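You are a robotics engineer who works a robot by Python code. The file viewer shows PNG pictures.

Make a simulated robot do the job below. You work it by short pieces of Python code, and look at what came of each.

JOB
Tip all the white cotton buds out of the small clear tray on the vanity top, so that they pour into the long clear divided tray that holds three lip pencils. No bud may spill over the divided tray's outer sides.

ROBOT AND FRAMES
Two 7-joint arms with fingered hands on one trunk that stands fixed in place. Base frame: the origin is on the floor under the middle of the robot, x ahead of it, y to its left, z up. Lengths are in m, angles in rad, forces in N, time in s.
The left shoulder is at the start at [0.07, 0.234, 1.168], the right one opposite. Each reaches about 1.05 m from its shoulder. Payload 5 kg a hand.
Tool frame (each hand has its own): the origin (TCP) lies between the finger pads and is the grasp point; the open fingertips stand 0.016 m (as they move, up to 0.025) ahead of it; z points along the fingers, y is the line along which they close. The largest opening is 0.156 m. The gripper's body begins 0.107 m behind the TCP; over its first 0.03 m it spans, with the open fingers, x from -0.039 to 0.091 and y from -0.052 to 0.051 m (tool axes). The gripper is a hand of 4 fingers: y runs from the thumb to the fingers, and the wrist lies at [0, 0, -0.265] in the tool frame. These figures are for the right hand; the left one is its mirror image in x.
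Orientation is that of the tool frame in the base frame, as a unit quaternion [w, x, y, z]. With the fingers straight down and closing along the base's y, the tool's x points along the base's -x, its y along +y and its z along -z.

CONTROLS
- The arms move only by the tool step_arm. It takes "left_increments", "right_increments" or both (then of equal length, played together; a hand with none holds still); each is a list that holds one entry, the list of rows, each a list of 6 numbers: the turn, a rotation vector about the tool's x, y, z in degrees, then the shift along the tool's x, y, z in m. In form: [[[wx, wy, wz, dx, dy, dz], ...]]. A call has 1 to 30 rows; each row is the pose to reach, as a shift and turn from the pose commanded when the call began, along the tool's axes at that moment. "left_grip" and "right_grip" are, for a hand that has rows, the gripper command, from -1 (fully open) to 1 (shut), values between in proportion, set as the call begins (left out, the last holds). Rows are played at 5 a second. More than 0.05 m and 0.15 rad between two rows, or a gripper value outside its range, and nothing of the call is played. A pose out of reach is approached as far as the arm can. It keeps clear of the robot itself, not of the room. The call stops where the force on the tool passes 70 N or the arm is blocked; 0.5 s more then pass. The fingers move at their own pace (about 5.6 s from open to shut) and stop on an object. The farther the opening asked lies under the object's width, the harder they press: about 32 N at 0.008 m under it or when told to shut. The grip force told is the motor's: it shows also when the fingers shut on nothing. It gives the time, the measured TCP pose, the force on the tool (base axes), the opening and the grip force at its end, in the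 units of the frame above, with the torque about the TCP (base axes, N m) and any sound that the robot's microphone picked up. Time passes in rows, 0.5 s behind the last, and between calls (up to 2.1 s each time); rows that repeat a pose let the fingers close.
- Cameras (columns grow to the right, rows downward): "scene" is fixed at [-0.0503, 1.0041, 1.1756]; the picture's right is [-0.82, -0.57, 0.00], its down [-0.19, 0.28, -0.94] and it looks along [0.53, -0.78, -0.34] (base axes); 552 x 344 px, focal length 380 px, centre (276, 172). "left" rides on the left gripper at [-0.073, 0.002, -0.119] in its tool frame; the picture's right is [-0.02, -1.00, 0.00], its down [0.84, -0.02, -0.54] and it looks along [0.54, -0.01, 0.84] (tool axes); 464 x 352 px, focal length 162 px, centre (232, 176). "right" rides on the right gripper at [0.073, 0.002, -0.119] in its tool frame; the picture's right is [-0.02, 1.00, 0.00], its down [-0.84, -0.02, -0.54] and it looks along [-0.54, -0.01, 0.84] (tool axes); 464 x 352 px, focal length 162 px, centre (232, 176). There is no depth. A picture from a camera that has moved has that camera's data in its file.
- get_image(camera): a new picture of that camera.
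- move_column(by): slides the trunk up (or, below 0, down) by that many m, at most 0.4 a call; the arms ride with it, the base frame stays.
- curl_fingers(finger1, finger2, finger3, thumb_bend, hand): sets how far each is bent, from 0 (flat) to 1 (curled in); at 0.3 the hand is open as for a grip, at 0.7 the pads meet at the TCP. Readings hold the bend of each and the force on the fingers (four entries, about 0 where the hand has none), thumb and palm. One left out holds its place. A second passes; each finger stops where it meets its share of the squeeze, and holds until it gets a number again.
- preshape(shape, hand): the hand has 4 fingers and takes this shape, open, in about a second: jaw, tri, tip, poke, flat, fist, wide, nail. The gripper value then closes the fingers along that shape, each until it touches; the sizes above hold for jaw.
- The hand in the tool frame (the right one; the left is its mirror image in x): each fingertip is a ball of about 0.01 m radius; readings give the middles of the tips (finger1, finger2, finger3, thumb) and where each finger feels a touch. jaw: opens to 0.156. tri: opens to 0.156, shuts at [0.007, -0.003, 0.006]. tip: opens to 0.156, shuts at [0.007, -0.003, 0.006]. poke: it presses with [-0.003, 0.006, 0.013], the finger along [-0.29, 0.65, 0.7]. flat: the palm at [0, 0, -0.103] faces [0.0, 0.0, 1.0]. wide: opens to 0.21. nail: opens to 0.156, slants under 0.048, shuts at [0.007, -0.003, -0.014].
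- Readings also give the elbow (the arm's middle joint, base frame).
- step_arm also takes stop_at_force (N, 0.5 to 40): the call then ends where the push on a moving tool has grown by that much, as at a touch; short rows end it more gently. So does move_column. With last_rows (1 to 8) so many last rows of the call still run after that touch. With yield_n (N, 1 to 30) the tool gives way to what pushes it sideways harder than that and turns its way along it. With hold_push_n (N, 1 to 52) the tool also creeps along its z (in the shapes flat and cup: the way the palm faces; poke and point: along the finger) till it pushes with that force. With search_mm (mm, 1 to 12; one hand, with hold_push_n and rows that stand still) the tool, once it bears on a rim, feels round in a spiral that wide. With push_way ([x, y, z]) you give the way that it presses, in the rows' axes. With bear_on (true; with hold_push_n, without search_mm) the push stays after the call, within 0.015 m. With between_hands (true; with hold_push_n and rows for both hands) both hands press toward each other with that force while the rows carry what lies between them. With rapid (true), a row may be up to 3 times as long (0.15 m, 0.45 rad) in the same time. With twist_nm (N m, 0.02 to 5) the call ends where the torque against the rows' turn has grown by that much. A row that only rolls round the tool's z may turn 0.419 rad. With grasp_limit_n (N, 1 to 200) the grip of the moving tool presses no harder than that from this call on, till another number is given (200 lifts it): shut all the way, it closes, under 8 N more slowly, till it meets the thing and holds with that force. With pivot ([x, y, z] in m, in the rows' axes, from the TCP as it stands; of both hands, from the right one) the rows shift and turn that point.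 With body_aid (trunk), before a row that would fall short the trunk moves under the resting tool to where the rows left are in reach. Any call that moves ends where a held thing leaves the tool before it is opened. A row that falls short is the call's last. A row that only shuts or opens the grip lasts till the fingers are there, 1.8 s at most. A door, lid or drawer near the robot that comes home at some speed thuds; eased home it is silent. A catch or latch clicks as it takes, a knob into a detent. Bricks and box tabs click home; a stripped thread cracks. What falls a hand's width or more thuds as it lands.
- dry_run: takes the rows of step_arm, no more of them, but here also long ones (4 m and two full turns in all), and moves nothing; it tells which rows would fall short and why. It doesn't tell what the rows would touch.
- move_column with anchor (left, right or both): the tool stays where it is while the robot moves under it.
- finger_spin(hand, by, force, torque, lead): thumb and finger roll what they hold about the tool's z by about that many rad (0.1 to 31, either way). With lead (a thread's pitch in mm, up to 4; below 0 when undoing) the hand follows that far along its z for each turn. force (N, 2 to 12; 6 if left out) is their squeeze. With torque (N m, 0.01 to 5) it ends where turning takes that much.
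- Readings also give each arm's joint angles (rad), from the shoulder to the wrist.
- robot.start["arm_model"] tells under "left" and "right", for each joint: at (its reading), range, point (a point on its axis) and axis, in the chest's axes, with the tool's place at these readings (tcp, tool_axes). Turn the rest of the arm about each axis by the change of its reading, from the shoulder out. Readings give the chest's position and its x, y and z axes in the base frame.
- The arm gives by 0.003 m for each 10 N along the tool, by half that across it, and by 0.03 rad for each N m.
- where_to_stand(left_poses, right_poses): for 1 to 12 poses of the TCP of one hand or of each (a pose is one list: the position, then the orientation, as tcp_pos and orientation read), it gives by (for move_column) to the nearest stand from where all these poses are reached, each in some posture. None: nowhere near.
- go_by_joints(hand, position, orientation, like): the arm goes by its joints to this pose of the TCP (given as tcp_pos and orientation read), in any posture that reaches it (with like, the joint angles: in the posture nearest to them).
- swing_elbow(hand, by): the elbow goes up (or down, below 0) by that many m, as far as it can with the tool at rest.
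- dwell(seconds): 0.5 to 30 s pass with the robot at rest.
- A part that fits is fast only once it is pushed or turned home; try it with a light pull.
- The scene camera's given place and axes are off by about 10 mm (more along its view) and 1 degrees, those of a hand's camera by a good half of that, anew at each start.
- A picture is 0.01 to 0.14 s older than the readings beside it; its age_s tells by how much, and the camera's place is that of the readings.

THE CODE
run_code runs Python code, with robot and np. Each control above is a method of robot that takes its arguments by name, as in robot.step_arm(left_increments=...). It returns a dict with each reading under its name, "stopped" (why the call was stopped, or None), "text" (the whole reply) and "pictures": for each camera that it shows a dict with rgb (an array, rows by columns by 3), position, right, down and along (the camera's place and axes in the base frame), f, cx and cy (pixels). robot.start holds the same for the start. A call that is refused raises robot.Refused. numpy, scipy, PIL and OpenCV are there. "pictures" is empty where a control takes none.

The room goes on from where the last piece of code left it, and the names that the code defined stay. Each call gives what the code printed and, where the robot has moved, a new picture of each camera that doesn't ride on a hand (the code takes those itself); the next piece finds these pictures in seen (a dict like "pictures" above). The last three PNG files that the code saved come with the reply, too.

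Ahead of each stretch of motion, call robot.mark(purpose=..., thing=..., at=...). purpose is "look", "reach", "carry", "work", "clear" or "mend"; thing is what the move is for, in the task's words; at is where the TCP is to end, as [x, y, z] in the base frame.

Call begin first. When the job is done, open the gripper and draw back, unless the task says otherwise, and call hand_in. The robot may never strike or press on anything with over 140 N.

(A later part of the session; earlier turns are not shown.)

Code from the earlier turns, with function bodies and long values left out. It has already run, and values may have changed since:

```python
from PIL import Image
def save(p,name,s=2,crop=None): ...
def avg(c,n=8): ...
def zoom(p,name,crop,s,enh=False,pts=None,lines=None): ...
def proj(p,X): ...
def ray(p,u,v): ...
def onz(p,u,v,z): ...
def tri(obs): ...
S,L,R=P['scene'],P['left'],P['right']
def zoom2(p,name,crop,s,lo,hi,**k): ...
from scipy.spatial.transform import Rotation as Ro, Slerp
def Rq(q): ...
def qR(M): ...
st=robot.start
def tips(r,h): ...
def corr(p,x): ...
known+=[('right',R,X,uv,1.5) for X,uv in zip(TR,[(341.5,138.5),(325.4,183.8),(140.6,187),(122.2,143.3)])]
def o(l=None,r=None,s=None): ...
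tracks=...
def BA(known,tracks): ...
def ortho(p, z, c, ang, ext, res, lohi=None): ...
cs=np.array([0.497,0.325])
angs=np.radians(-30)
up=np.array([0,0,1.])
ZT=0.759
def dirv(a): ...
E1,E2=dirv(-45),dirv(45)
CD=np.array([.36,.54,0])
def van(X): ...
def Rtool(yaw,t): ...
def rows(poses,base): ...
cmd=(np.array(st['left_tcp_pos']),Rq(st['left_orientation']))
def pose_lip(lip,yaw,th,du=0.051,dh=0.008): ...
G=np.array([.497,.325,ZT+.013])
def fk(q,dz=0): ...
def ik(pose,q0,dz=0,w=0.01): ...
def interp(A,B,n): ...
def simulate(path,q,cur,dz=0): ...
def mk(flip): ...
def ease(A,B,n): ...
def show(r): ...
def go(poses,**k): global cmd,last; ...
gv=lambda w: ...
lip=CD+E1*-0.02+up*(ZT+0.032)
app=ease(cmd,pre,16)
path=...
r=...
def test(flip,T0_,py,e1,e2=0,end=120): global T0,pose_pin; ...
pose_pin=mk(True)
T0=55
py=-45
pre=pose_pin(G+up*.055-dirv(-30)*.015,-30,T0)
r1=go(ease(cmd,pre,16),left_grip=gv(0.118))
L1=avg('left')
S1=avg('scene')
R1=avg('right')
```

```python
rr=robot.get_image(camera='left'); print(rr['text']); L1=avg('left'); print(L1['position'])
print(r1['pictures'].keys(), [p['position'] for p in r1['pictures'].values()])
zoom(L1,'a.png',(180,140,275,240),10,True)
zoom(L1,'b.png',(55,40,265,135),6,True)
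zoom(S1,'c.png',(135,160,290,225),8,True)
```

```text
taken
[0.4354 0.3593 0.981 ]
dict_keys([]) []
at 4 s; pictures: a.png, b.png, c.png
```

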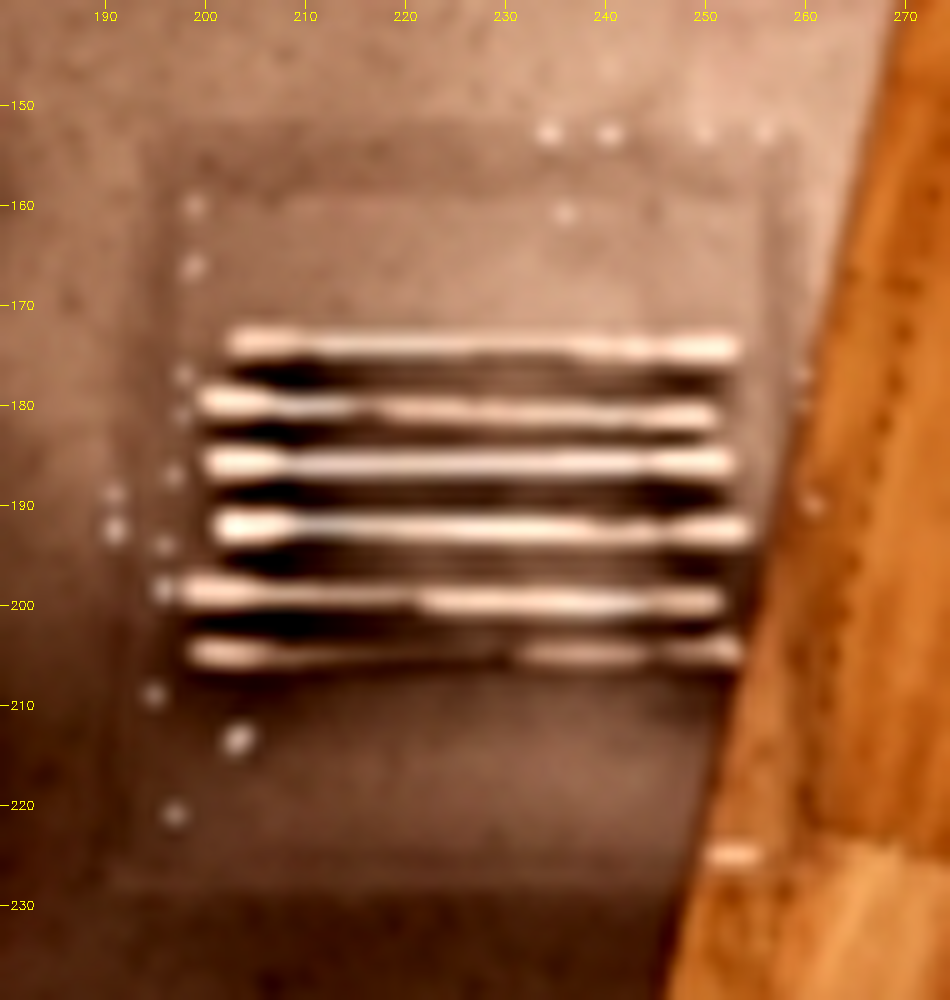

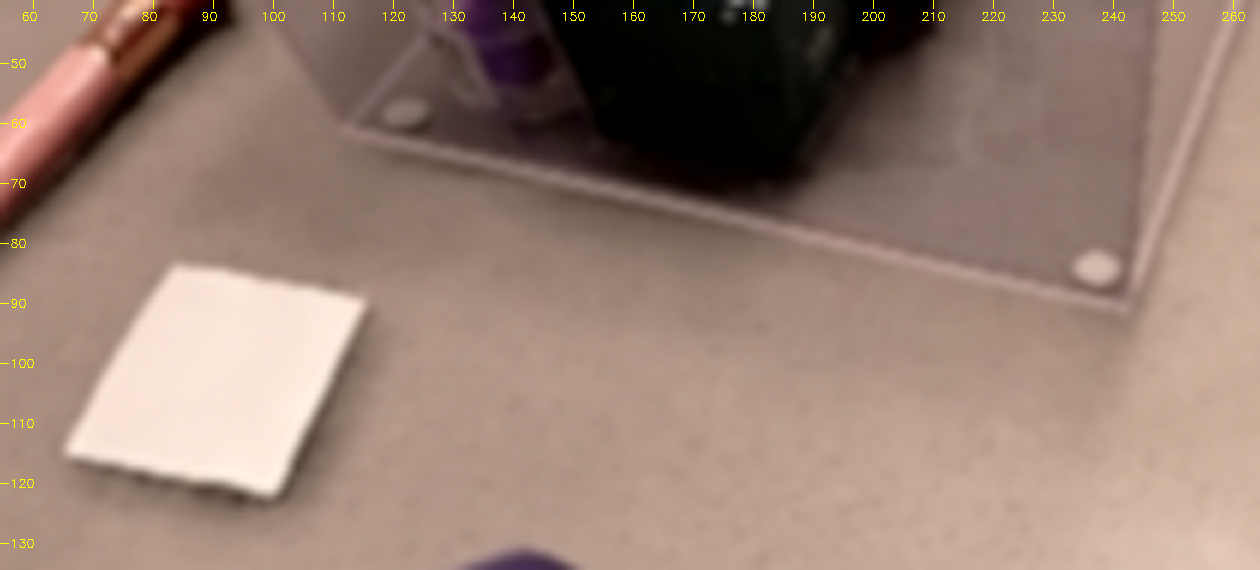

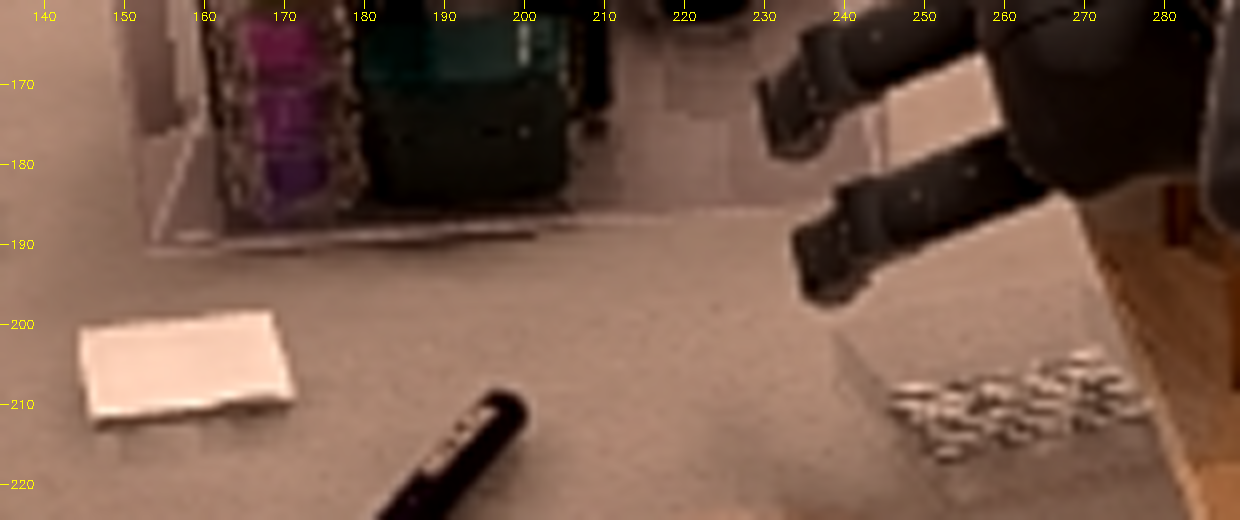

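```python
for k,uv in dict(b1=(202.5,204.7),b2=(250,204.5),b3=(206.3,173.7),b4=(249.5,174.3),foot=(237.3,84.2)).items(): tracks[k].append(('left',L1,uv))
for k,a,b in [('foot2',(122,58.3),(159,189)),('w1',(83.3,83.4),(144.3,200.5)),('w2',(116,89.4),(168.3,198.4)),('w3',(100.7,122.8),(171.4,209.3)),('w4',(65,115.5),(145.7,212))]:
    tracks[k]=[('left',L1,a),('scene',S,b)]
CC,Xs=BA(known,tracks)
Sc,Lc,Rc,L1c=corr(S,CC['scene']),corr(L,CC['left']),corr(R,CC['right']),corr(L1,CC['left'])
camT=Rq(st['left_orientation']).T@(L['position']-st['left_tcp_pos']); print(camT,'tcp now',L1['position']-Rq(r1['left_orientation'])@camT,cmd[0])
print(np.mean([Xs[k] for k in ['b1','b2','b3','b4']],0))
Image.fromarray(np.vstack([np.hstack([ortho(p,z,cs,angs,(-.08,.08,-.07,.07),.0004,lh) for p,lh in [(Sc,(105,175)),(Lc,(125,205)),(Rc,(110,185)),(L1c,(110,200))]]) for z in (0.76,0.778,0.783)])).save('a.png')
```

```text
[ 0.1 -1.8  0.5 -0.4 -0.1  0.4  0.4  0.5 -0.3  0.2 -0.6  0.7 -0.2 -0.3
  0.1  0.1  0.3  0.9 -0.5  0.1 -0.6 -0.3  0.4 -0.1 -0.3  0.7 -0.1  1.
 -0.1  1.2  0.2  0.   0.2  0.   0.1 -0.9  0.1  0.   0.9  0.7 -0.1 -0.2
 -0.1  0.1 -0.2 -0.3  0.1  0.3 -0.  -0.1  0.1 -0.4  0.2 -0.1 -0.   0.
  0.1  0.1 -0.1 -0.6  0.2 -0.1  1.8 -0.  -0.2 -0.1  0.4  0.2  0.2 -0.2
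 -0.3  0.4 -0.  -0.2  0.6  0.2  0.1  0.2  0.2  0.3 -0.2  0.  -1.7  0.2
 -1.1 -0.4 -0.1 -0.9  0.5  0.3  0.1  0.3 -0.2  0.2 -1.  -0.6  0.4 -0.1
 -0.1 -0.1  0.  -0.  -0.2 -0.1  0.1 -0.  -0.4 -0.4  0.2 -0.1  0.1  0.
  0.2  0.7 -0.  -0.5  0.1  0.6 -0.5 -0.3  0.3 -0.   0.1  0.3 -0.3 -0.6
  0.   0.1 -0.1 -0.1  0.1  0.1 -0.2 -0.3  0.   0.1 -0.1 -0.1  0.1  0.1
 -0.2 -0.3]
[[ 0.0009 -0.0307  0.008  -0.0043 -0.001   0.0089]
 [ 0.0043  0.0047 -0.0032  0.0009 -0.003   0.0037]
 [-0.0015 -0.0026  0.0009  0.0003  0.0015  0.0044]]
b1 [0.4943 0.3642 0.7655]
b2 [0.4647 0.3092 0.7664]
b3 [0.5317 0.3407 0.7671]
b4 [0.502  0.2873 0.7662]
pen [0.5733 0.5345 0.7659]
pink [0.4761 0.6142 0.7743]
p1 [0.3079 0.6829 0.7673]
p2 [0.216  0.5905 0.7659]
p3 [0.3439 0.6467 0.7672]
p4 [0.2522 0.555  0.7652]
foot [0.6667 0.2132 0.7652]
blk [0.4269 0.7072 0.7729]
foot2 [0.8345 0.3804 0.7651]
w1 [0.7943 0.4586 0.7668]
w2 [0.7545 0.4115 0.7658]
w3 [0.693  0.4516 0.765 ]
w4 [0.734  0.4986 0.7654]
[-0.0715  0.0018 -0.1186] tcp now [0.48331775 0.3303165  0.85432997] [0.48429662 0.3323343  0.85362499]
[0.49813744 0.325363   0.76630386]
at 4 s; pictures: a.png
```

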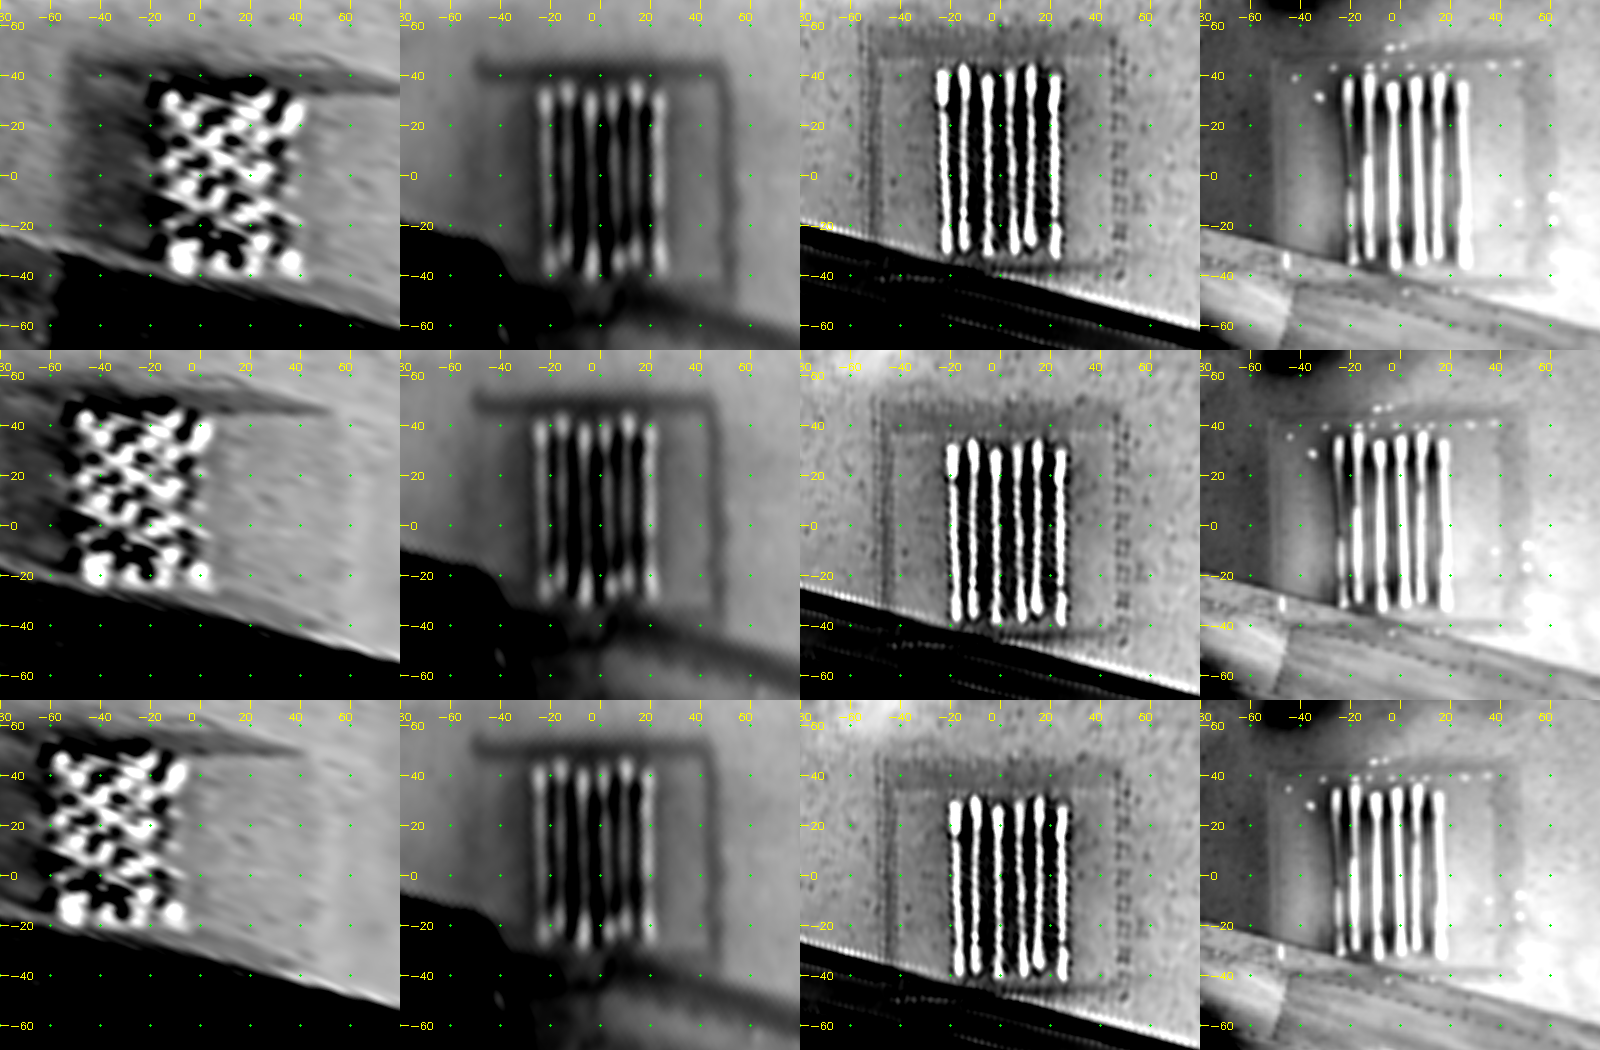

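```python
ZT=0.761; PIN=np.array([-0.0225,0,0.007]); GY=-29.5
G=np.array([.4975,.3265,ZT+.0122])
gp=pose_pin(G,GY,T0)
print(robot.dry_run(left_increments=[rows(ease(cmd,gp,8),cmd)])['text'])
robot.mark(purpose='reach',thing='small clear tray of cotton buds',at=[float(v) for v in gp[0]])
r2=go(ease(cmd,gp,8),stop_at_force=5)
print(tips(r2,'left'))
L2=avg('left'); S2=avg('scene'); R2=avg('right')
zoom(L2,'a.png',(120,110,340,260),5,True); zoom(S2,'b.png',(205,165,315,245),9,True); zoom(R2,'c.png',(270,20,400,130),8,True)
```

```text
every row is in reach
left fingertips at the last pose, as now bent (base frame): [[0.553, 0.372, 0.809], [0.531, 0.386, 0.773], [0.464, 0.266, 0.773], [0.485, 0.254, 0.81]]
time: 6.7
left_tcp_pos: [0.5042, 0.3235, 0.7933]
left_orientation: [0.446, 0.229, 0.857, -0.117]
left_force: [0.1, -0.6, -0.2]
left_wrist_torque: [0.0, 0.02, -0.01]
left_finger_gap: 0.1133
left_gripper_force: 0.1
left_shape: jaw
left_bend: [0.4, 0.4, 0.4, 0.42]
left_finger forces: [0.0, 0.1, 0.0, 0.0, 0.0, 0.0]
left_fingertips: [[-0.0216, 0.068, 0.0064], [0.0225, 0.0689, 0.0078], [0.0228, -0.0676, 0.0071], [-0.022, -0.0678, 0.0063]]
left_joint angles: [1.648, 1.957, -2.384, 2.173, -0.885, 0.12, -2.841]
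left_elbow: [-0.0406, 0.5714, 1.1367]
left joints allow a turn about the tool's z of: [0.524, -6.283]
trunk travel left (down, up): [-0.554, 0.386]
chest position: [0.0002, -0.0003, 1.1682]
chest axes: [[1.0, 0.0, -0.0001], [0.0, 1.0, -0.0002], [0.0001, 0.0002, 1.0]]
err [ 0.0005  0.0005 -0.0023] [ 0.22 -0.04 -0.31]
[[0.55329191 0.3736827  0.80755486]
 [0.53281591 0.38661007 0.77066047]
 [0.46431193 0.26854268 0.77030773]
 [0.48591057 0.25577787 0.80743291]]
at 7 s; pictures: scene, a.png, b.png, c.png
```

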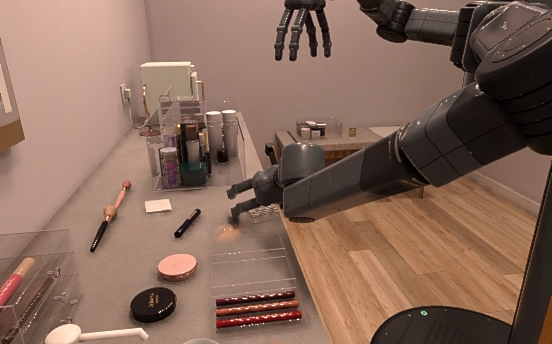

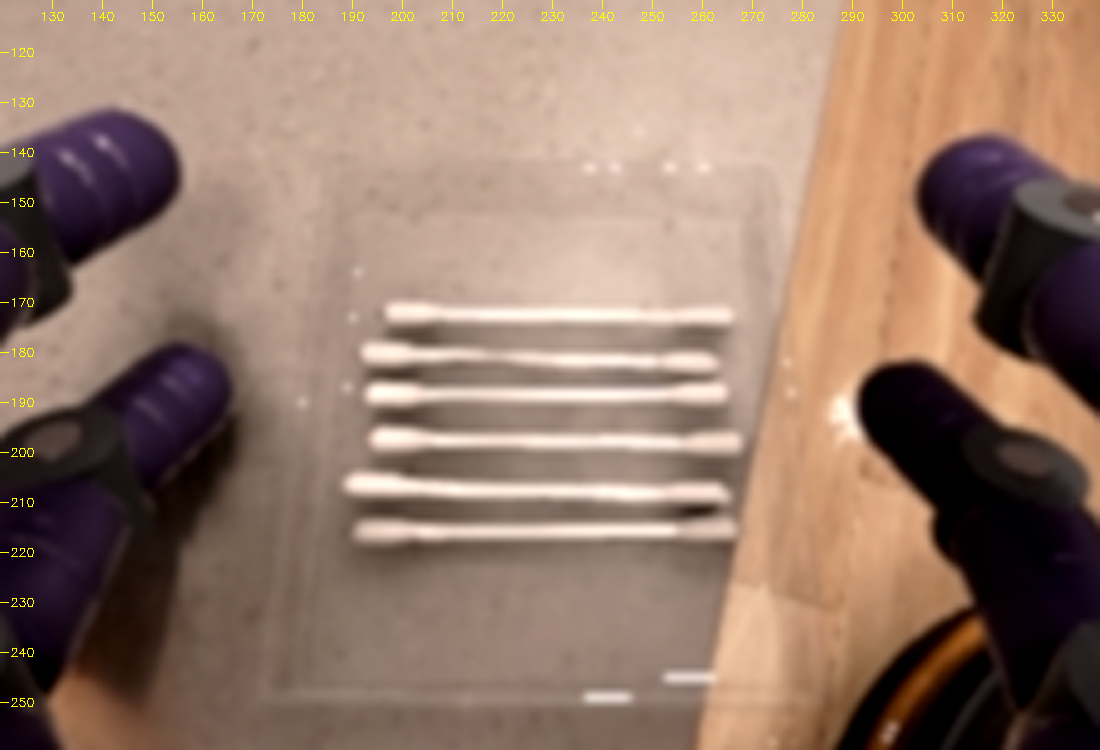

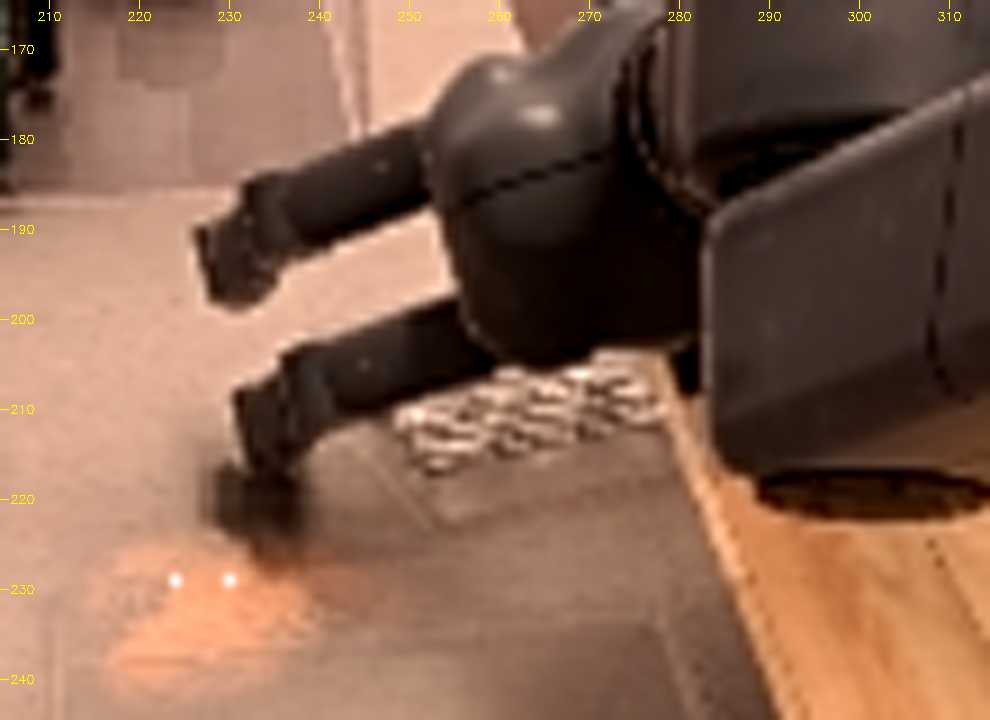

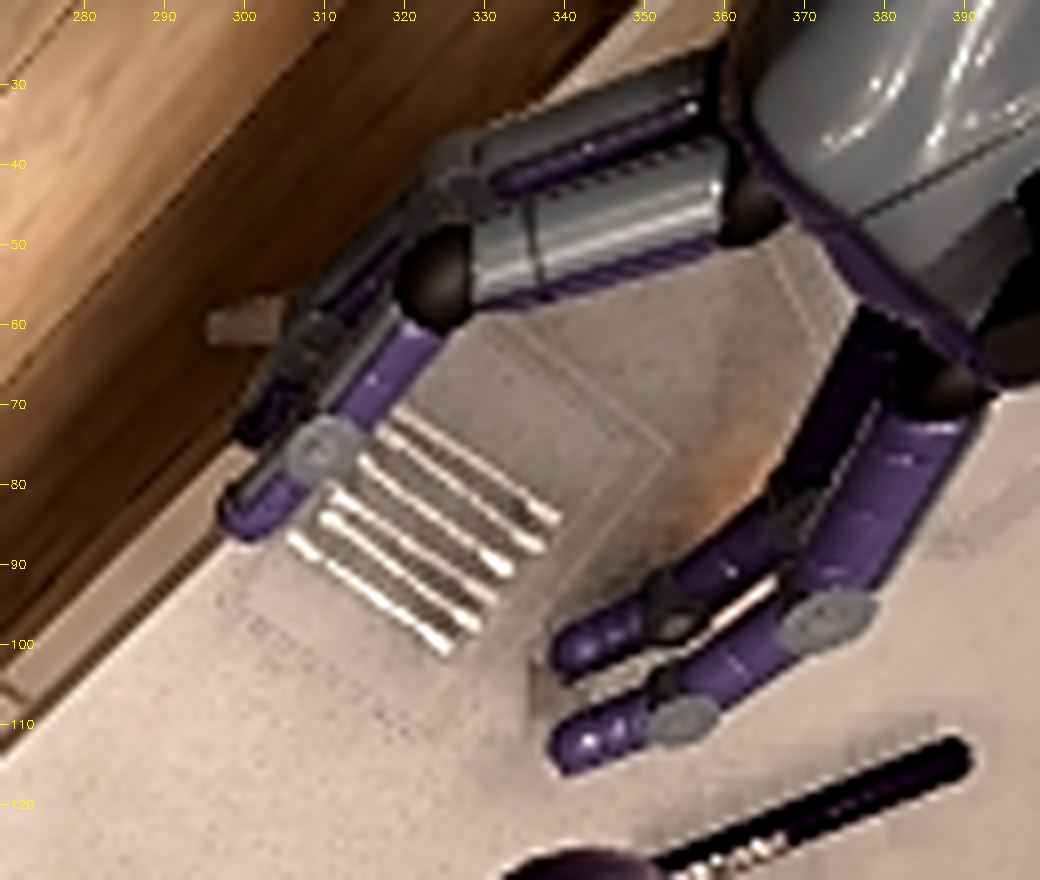

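```python
for k,uv in dict(b1=(196,215.7),b2=(261.7,215.6),b3=(202,172),b4=(261,172.7)).items(): tracks[k].append(('left',L2,uv))
T2=tips(r2,'left'); off=L2['position']-Rq(r2['left_orientation'])@camT-np.array(r2['left_tcp_pos']); print('settle',off); T2=T2+off
known2=known+[('left',L2,X,uv,1.2) for X,uv in zip(T2,[(141.8,144),(155,188.8),(302,192.3),(317,149)])]+[('right',R2,T2[i],uv,0.7) for i,uv in [(0,(342,112.7)),(1,(342,101.5)),(3,(300.6,83.8))]]
CC,Xs=BA(known2,tracks)
Sc,Lc,Rc,L2c=corr(S,CC['scene']),corr(L,CC['left']),corr(R,CC['right']),corr(L2,CC['left'])
print(T2)
print('rim corner',tri([(L2c,172,249),(Rc,354,76)]),tri([(L2c,184,142),(Rc,324,111),(Sc,238.5,201)]))
print('floor corner',tri([(L2c,184,245),(Rc,348.3,75.5),(Sc,252.5,222.7)]))
```

```text
settle [-0.00118225 -0.0016835   0.00312997]
[-0.1 -1.6  0.1 -0.5 -0.5  0.5 -0.3  0.8 -0.4  0.1 -0.8  0.9  0.5 -0.1
  0.   0.   0.5  0.9 -1.1 -0.1 -1.  -0.2  0.6  0.2 -0.3  0.6  0.   1.1
 -0.   1.2  0.4  0.1  0.4  0.3 -0.6 -1.1 -0.3 -0.   1.1  0.7  0.4 -0.2
 -0.3  0.3 -0.3 -0.1 -0.   0.5 -0.  -0.1  1.3  0.1  0.5 -0.7 -1.2 -0.2
 -0.7 -0.3  0.4 -1.3 -0.2 -1.1  1.  -1.6  0.5 -0.6 -0.2  0.4 -0.1 -0.2
  1.3  1.  -0.6 -0.  -0.3 -0.9  0.5  0.6  1.1 -0.1  0.3  1.  -0.1 -0.4
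  0.6  0.3 -0.1 -0.  -0.2  0.3  1.2  0.6 -1.  -0.4  0.6  0.2  0.2  0.5
  0.   0.1  1.1  0.7 -0.7 -0.2 -1.7  0.3 -1.2 -0.4 -0.2 -0.9  0.3  0.5
  0.1  0.3 -0.1  0.1 -1.3 -0.7  0.5 -0.1 -0.2 -0.2  0.1 -0.1 -0.4 -0.3
  0.2 -0.  -0.5 -0.5  0.3 -0.1 -0.1  0.   0.2  0.9 -0.4 -0.3  0.6  0.4
 -0.7 -0.4  0.4 -0.   0.1  0.2 -0.2 -0.4  0.   0.  -0.  -0.   0.1  0.1
 -0.1 -0.2  0.1  0.1 -0.1 -0.2  0.1  0.1 -0.2 -0.3]
[[-0.0025 -0.0279  0.0018 -0.0053 -0.0051  0.0105]
 [-0.0031  0.0079 -0.0041  0.0003 -0.004   0.0045]
 [ 0.0053 -0.0007  0.0003  0.      0.0023  0.0044]]
b1 [0.492  0.3635 0.7672]
b2 [0.4628 0.3099 0.7684]
b3 [0.5289 0.3403 0.7684]
b4 [0.4995 0.2875 0.7681]
pen [0.5698 0.5341 0.767 ]
pink [0.4728 0.6136 0.7762]
p1 [0.3058 0.6818 0.77  ]
p2 [0.2144 0.5893 0.7691]
p3 [0.3417 0.6455 0.7696]
p4 [0.2505 0.554  0.7681]
foot [0.664  0.214  0.7652]
blk [0.4241 0.706  0.7749]
foot2 [0.8304 0.38   0.7637]
w1 [0.791  0.4576 0.7655]
w2 [0.751  0.4108 0.7651]
w3 [0.6902 0.4505 0.7646]
w4 [0.7312 0.4972 0.7645]
[[0.55210966 0.3719992  0.81068483]
 [0.53163366 0.38492657 0.77379044]
 [0.46312968 0.26685918 0.77343771]
 [0.48472831 0.25409437 0.81056288]]
rim corner (array([0.47448702, 0.38701999, 0.78683489]), [array([-0.4, -0.6]), array([ 0. , -0.2])]) (array([0.5578027 , 0.34217965, 0.78121029]), [array([1.3, 1.9]), array([0.3, 1. ]), array([ 0.4, -0.1])])
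floor corner (array([0.47528587, 0.38614809, 0.76291355]), [array([-3.2,  0.7]), array([-0.7,  0.4]), array([ 0.9, -0. ])])
at 7 s; pictures: none, as the robot has not moved
```

```python
robot.mark(purpose='reach',thing='small clear tray of cotton buds',at=[float(v) for v in gp[0]])
r3=go([cmd],left_grip=gv(0.077),grasp_limit_n=16)
L3=avg('left',4); R3=avg('right',4)
zoom(L3,'a.png',(120,110,340,260),5,True); zoom(R3,'c.png',(270,20,400,130),8,True)
```

```text
time: 8.4
left_tcp_pos: [0.5041, 0.3234, 0.7932]
left_orientation: [0.446, 0.229, 0.857, -0.117]
left_force: [0.3, 0.7, -0.3]
left_mean force: [-0.04, -0.08, -0.18]
left_wrist_torque: [0.02, -0.01, -0.04]
left_finger_gap: 0.0781
left_gripper_force: 0.0
left_shape: jaw
left_bend: [0.51, 0.48, 0.48, 0.51]
left_finger forces: [0.0, 3.5, 3.6, 0.0, 0.0, 0.0]
left_fingertips: [[-0.0219, 0.0464, 0.0057], [0.0221, 0.053, 0.0055], [0.0221, -0.0532, 0.0067], [-0.0218, -0.0473, 0.0055]]
left_touch: [-, [0.0218, 0.0453, 0.005], [0.0226, -0.0453, 0.0059], -]
left_joint angles: [1.646, 1.957, -2.384, 2.173, -0.885, 0.12, -2.841]
left_elbow: [-0.0406, 0.5714, 1.1367]
left joints allow a turn about the tool's z of: [0.524, -6.283]
trunk travel left (down, up): [-0.554, 0.386]
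chest position: [0.0003, -0.0002, 1.1682]
chest axes: [[1.0, 0.0, -0.0001], [0.0, 1.0, -0.0002], [0.0001, 0.0002, 1.0]]
err [ 0.0004  0.0004 -0.0024] [ 0.22 -0.04 -0.31]
at 9 s; pictures: scene, a.png, c.png
```

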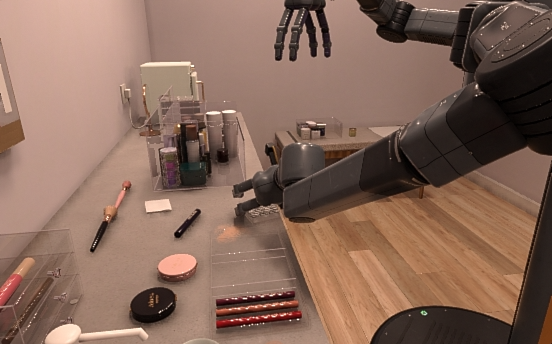

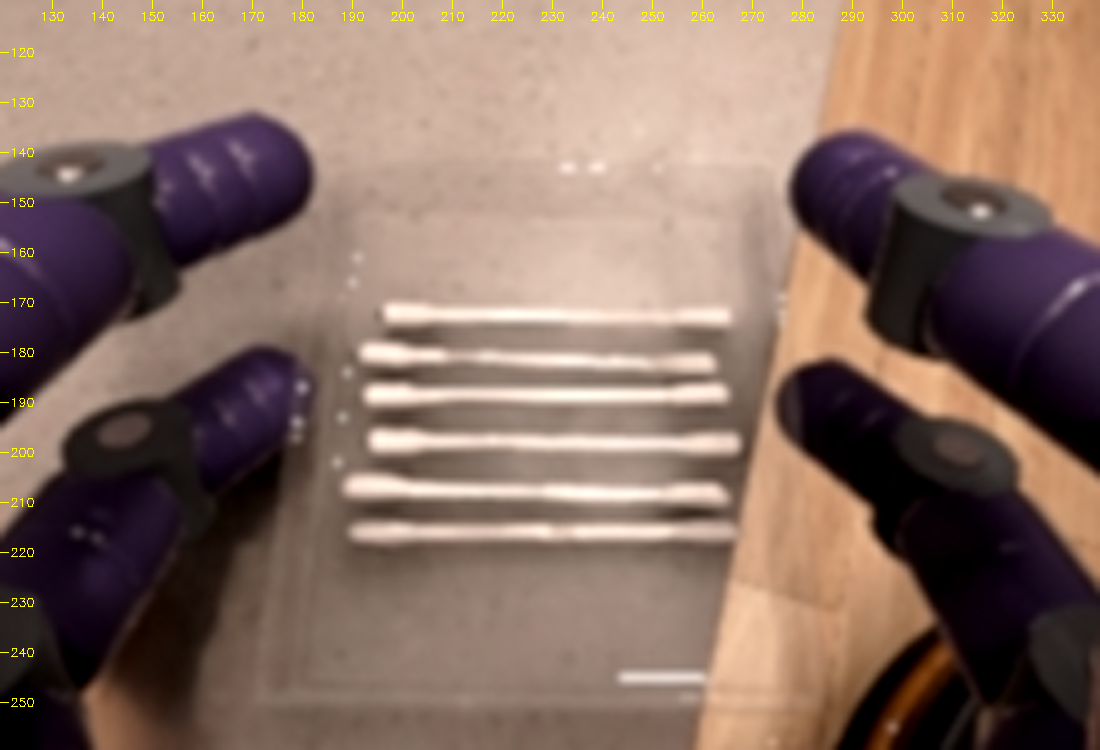

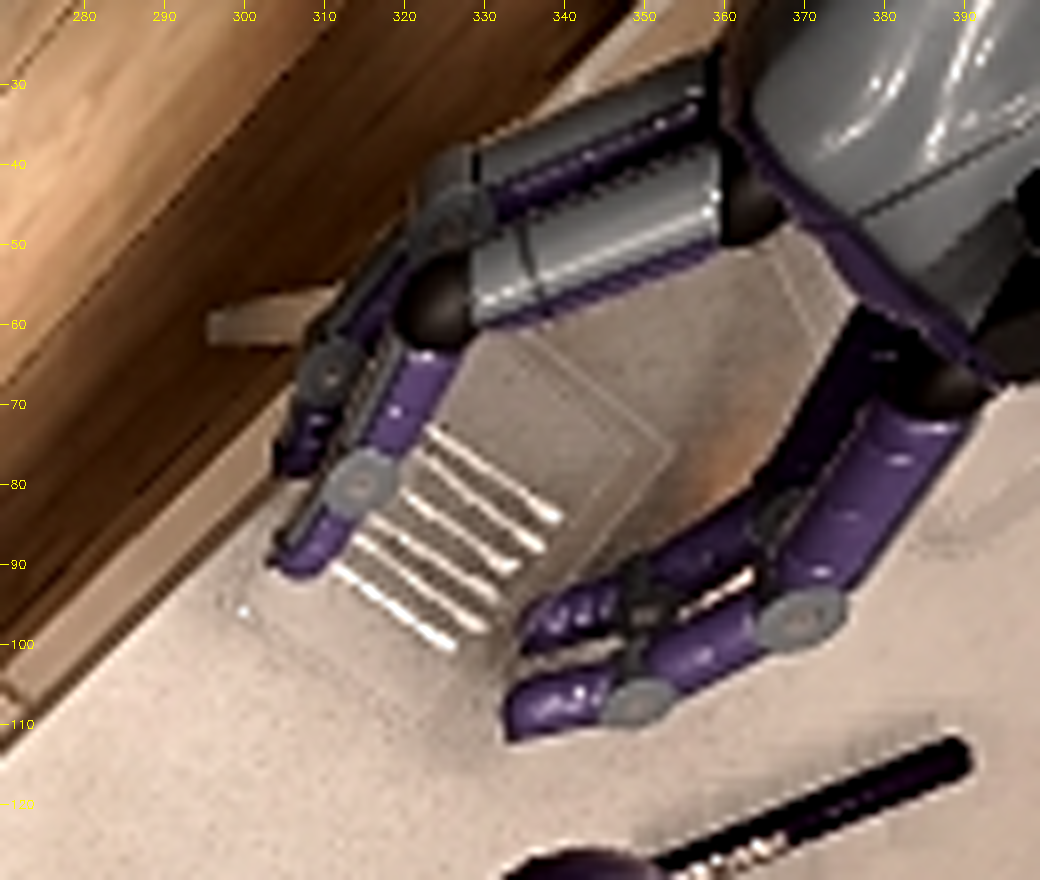

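```python
r4=robot.curl_fingers(finger2=0.6,finger3=0.6,hand='left')
print('\n'.join(l for l in r4['text'].split('\n') if not l.startswith('right_')))
L4=avg('left',4); zoom(L4,'a.png',(120,110,340,260),5,True)
```

```text
time: 9.5
left_tcp_pos: [0.504, 0.3234, 0.7932]
left_orientation: [0.446, 0.229, 0.857, -0.117]
left_force: [-0.6, -0.7, 0.5]
left_mean force: [0.14, 0.09, 0.09]
left_wrist_torque: [0.0, 0.01, 0.03]
left_finger_gap: 0.0812
left_gripper_force: 4.6
left_shape: fingers
left_bend: [0.5, 0.48, 0.48, 0.5]
left_finger forces: [0.0, 4.7, 4.6, 0.0, 0.1, 0.0]
left_fingertips: [[-0.0219, 0.0487, 0.0063], [0.0217, 0.0523, 0.0055], [0.0221, -0.0532, 0.0067], [-0.0225, -0.0486, 0.0061]]
left_touch: [-, [0.0217, 0.0447, 0.0062], [0.0216, -0.0452, 0.0056], -]
left_joint angles: [1.644, 1.957, -2.382, 2.173, -0.885, 0.12, -2.841]
left_elbow: [-0.0406, 0.5714, 1.1367]
trunk travel left (down, up): [-0.554, 0.386]
chest position: [0.0003, -0.0002, 1.1682]
chest axes: [[1.0, 0.0, -0.0001], [0.0, 1.0, -0.0002], [0.0001, 0.0002, 1.0]]
at 10 s; pictures: scene, a.png
```

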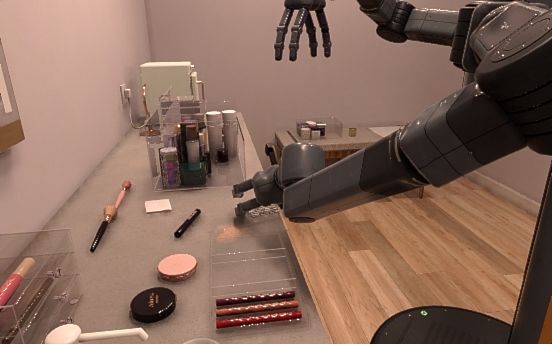

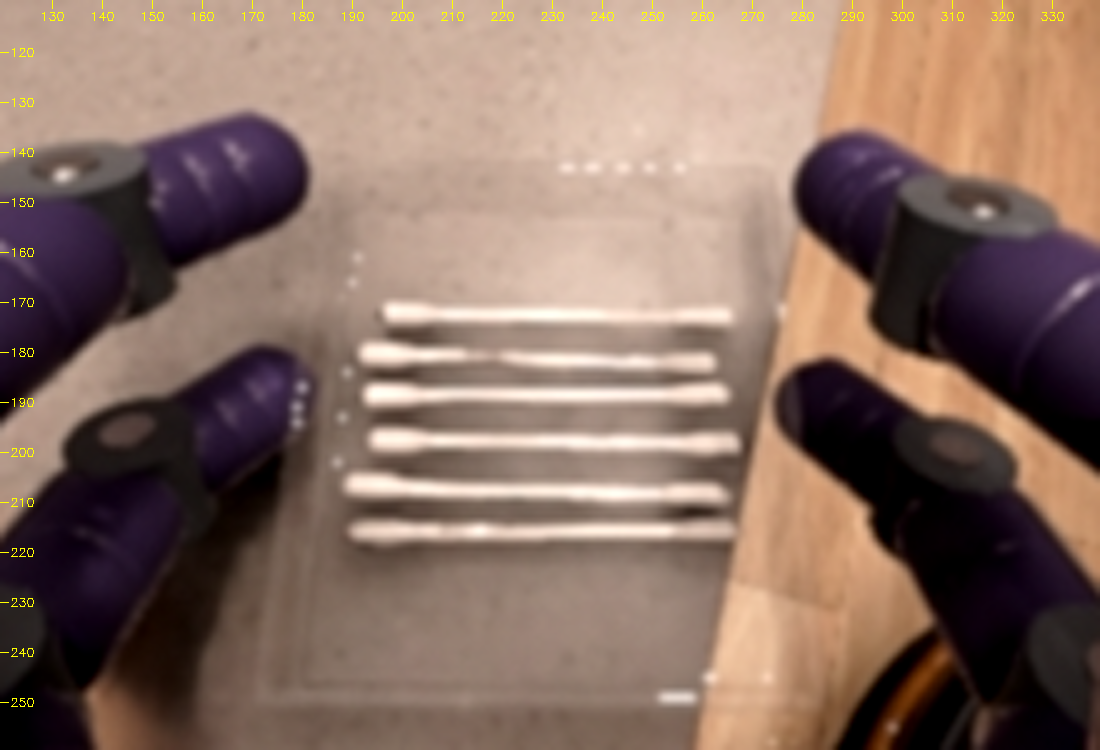

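```python
from scipy.interpolate import PchipInterpolator, CubicSpline
DU,DH=0.050,0.009
def PL(e1,e2,h,yaw,th): return pose_lip(CD+E1*e1+E2*e2+up*(ZT+h),yaw,th,DU,DH)
lip0=G+dirv(GY)*DU+up*DH; k0=np.array([(lip0-CD)@E1,(lip0-CD)@E2,lip0[2]-ZT,GY,0]); print(k0,PL(*k0)[0]-cmd[0])
k1=k0+[-0.012,0.014,0.042,0,0]
lift=[]
for s in np.linspace(0,1,8)[1:]:
    e=s*s*(3-2*s); lift.append(PL(*(k0+(k1-k0)*np.array([e**2.5,e**2.5,e,e,e]))))
robot.mark(purpose='carry',thing='small clear tray of cotton buds',at=[float(v) for v in PL(.075,-.003,.066,-34,3)[0]])
r5=go(lift,grasp_limit_n=32)
L5=avg('left',4); R5=avg('right',4); S5=avg('scene',4)
zoom(L5,'a.png',(120,110,340,260),5,True); zoom(S5,'b.png',(195,150,305,240),8,True); zoom(R5,'c.png',(290,20,430,140),7,True)
```

```text
[ 2.96376003e-01 -4.03781966e-02  2.12000000e-02 -2.95000000e+01
  0.00000000e+00] [0. 0. 0.]
time: 11.2
left_tcp_pos: [0.5055, 0.34, 0.837]
left_orientation: [0.444, 0.229, 0.858, -0.117]
left_force: [0.3, 0.1, 0.1]
left_wrist_torque: [0.0, -0.01, 0.0]
left_finger_gap: 0.0812
left_gripper_force: 4.9
left_shape: fingers
left_bend: [0.5, 0.48, 0.48, 0.5]
left_finger forces: [0.0, 4.6, 4.6, 0.1, 0.0, 0.0]
left_fingertips: [[-0.0219, 0.0487, 0.0063], [0.0217, 0.0523, 0.0055], [0.0221, -0.0532, 0.0067], [-0.0225, -0.0486, 0.0061]]
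left_touch: [-, [0.0211, 0.0454, 0.0067], [0.0209, -0.0453, 0.0048], -]
left_joint angles: [1.545, 2.018, -2.173, 2.203, -0.97, 0.229, -2.691]
left_elbow: [-0.057, 0.5607, 1.1538]
left joints allow a turn about the tool's z of: [0.524, -6.283]
trunk travel left (down, up): [-0.554, 0.386]
chest position: [0.0003, -0.0002, 1.1683]
chest axes: [[1.0, 0.0, -0.0002], [0.0, 1.0, -0.0002], [0.0002, 0.0002, 1.0]]
err [ 0.0003 -0.0014 -0.0006] [ 0.29  0.2  -0.31]
at 11 s; pictures: scene, a.png, b.png, c.png
```

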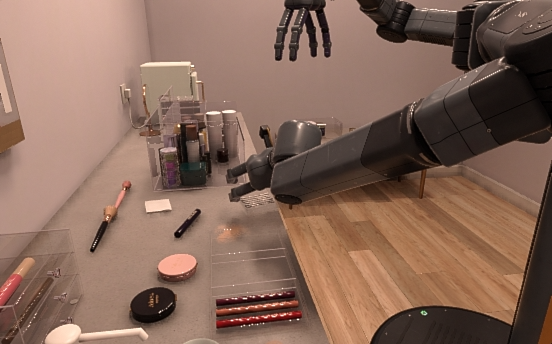

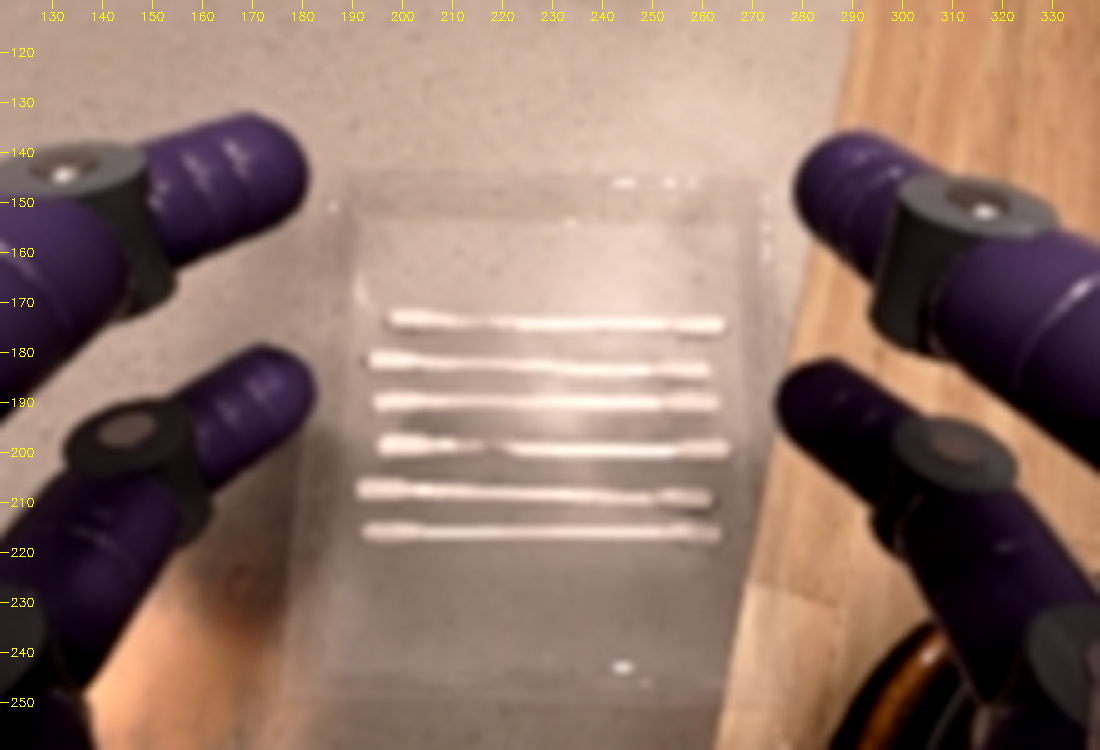

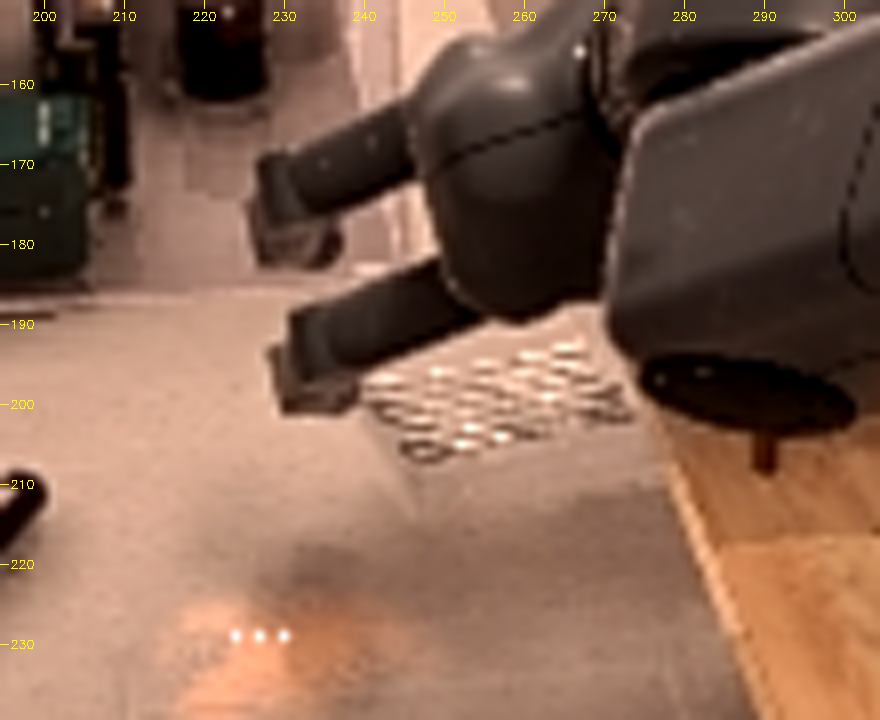

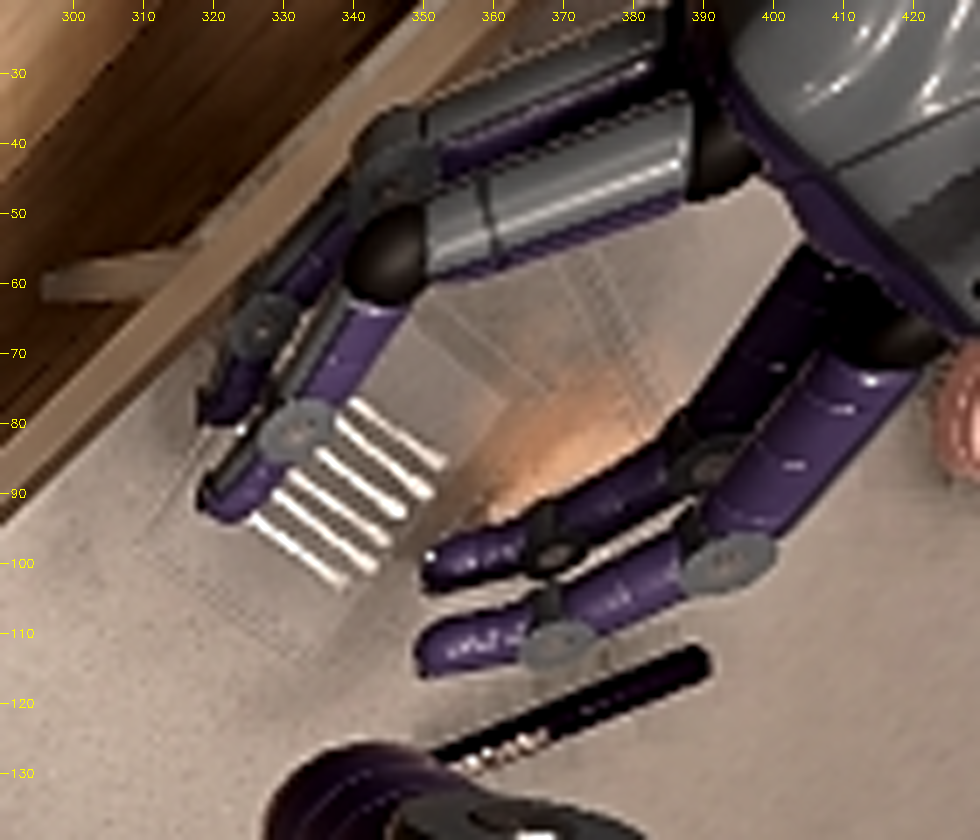

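```python
L6=avg('left',10); R6=avg('right',10); S6=avg('scene',10)
def g2(p,crop,s,lo,hi):
    zoom2(p,'t.png',crop,s,lo,hi); return np.array(Image.open('t.png'))
a=np.hstack([g2(p,(155,130,300,260),5,70,200) for p in (L4,L6)])
b=np.hstack([g2(p,(295,50,380,125),9,90,190) for p in (R3,R6)])
c=np.hstack([g2(p,(220,175,290,230),11,70,170) for p in (S2,S6)])
Image.fromarray(a).save('a.png');Image.fromarray(b).save('b.png');Image.fromarray(c).save('c.png')
for p in (L4,L5,L6):
    g=p['rgb'].astype(float).mean(2); print(p['position'],p['age_s']); print(g[216,186:198].round(),g[216,259:271].round())
```

```text
[0.4549 0.3507 0.9231] 0.033
[106. 105. 103. 120. 153. 177. 187. 191. 193. 196. 198. 199.] [183. 182. 180. 178. 177. 176. 173. 161. 149. 151. 161. 166.]
[0.4563 0.3689 0.9671] 0.039
[110. 115. 117. 118. 119. 125. 146. 174. 186. 189. 189. 190.] [172. 168. 168. 167. 157. 133. 117. 119. 120. 118. 117. 117.]
[0.4563 0.3689 0.9671] 0.039
[111. 117. 119. 120. 121. 127. 148. 176. 189. 192. 193. 193.] [174. 171. 170. 169. 159. 135. 118. 120. 122. 120. 118. 118.]
at 11 s; pictures: a.png, b.png, c.png
```

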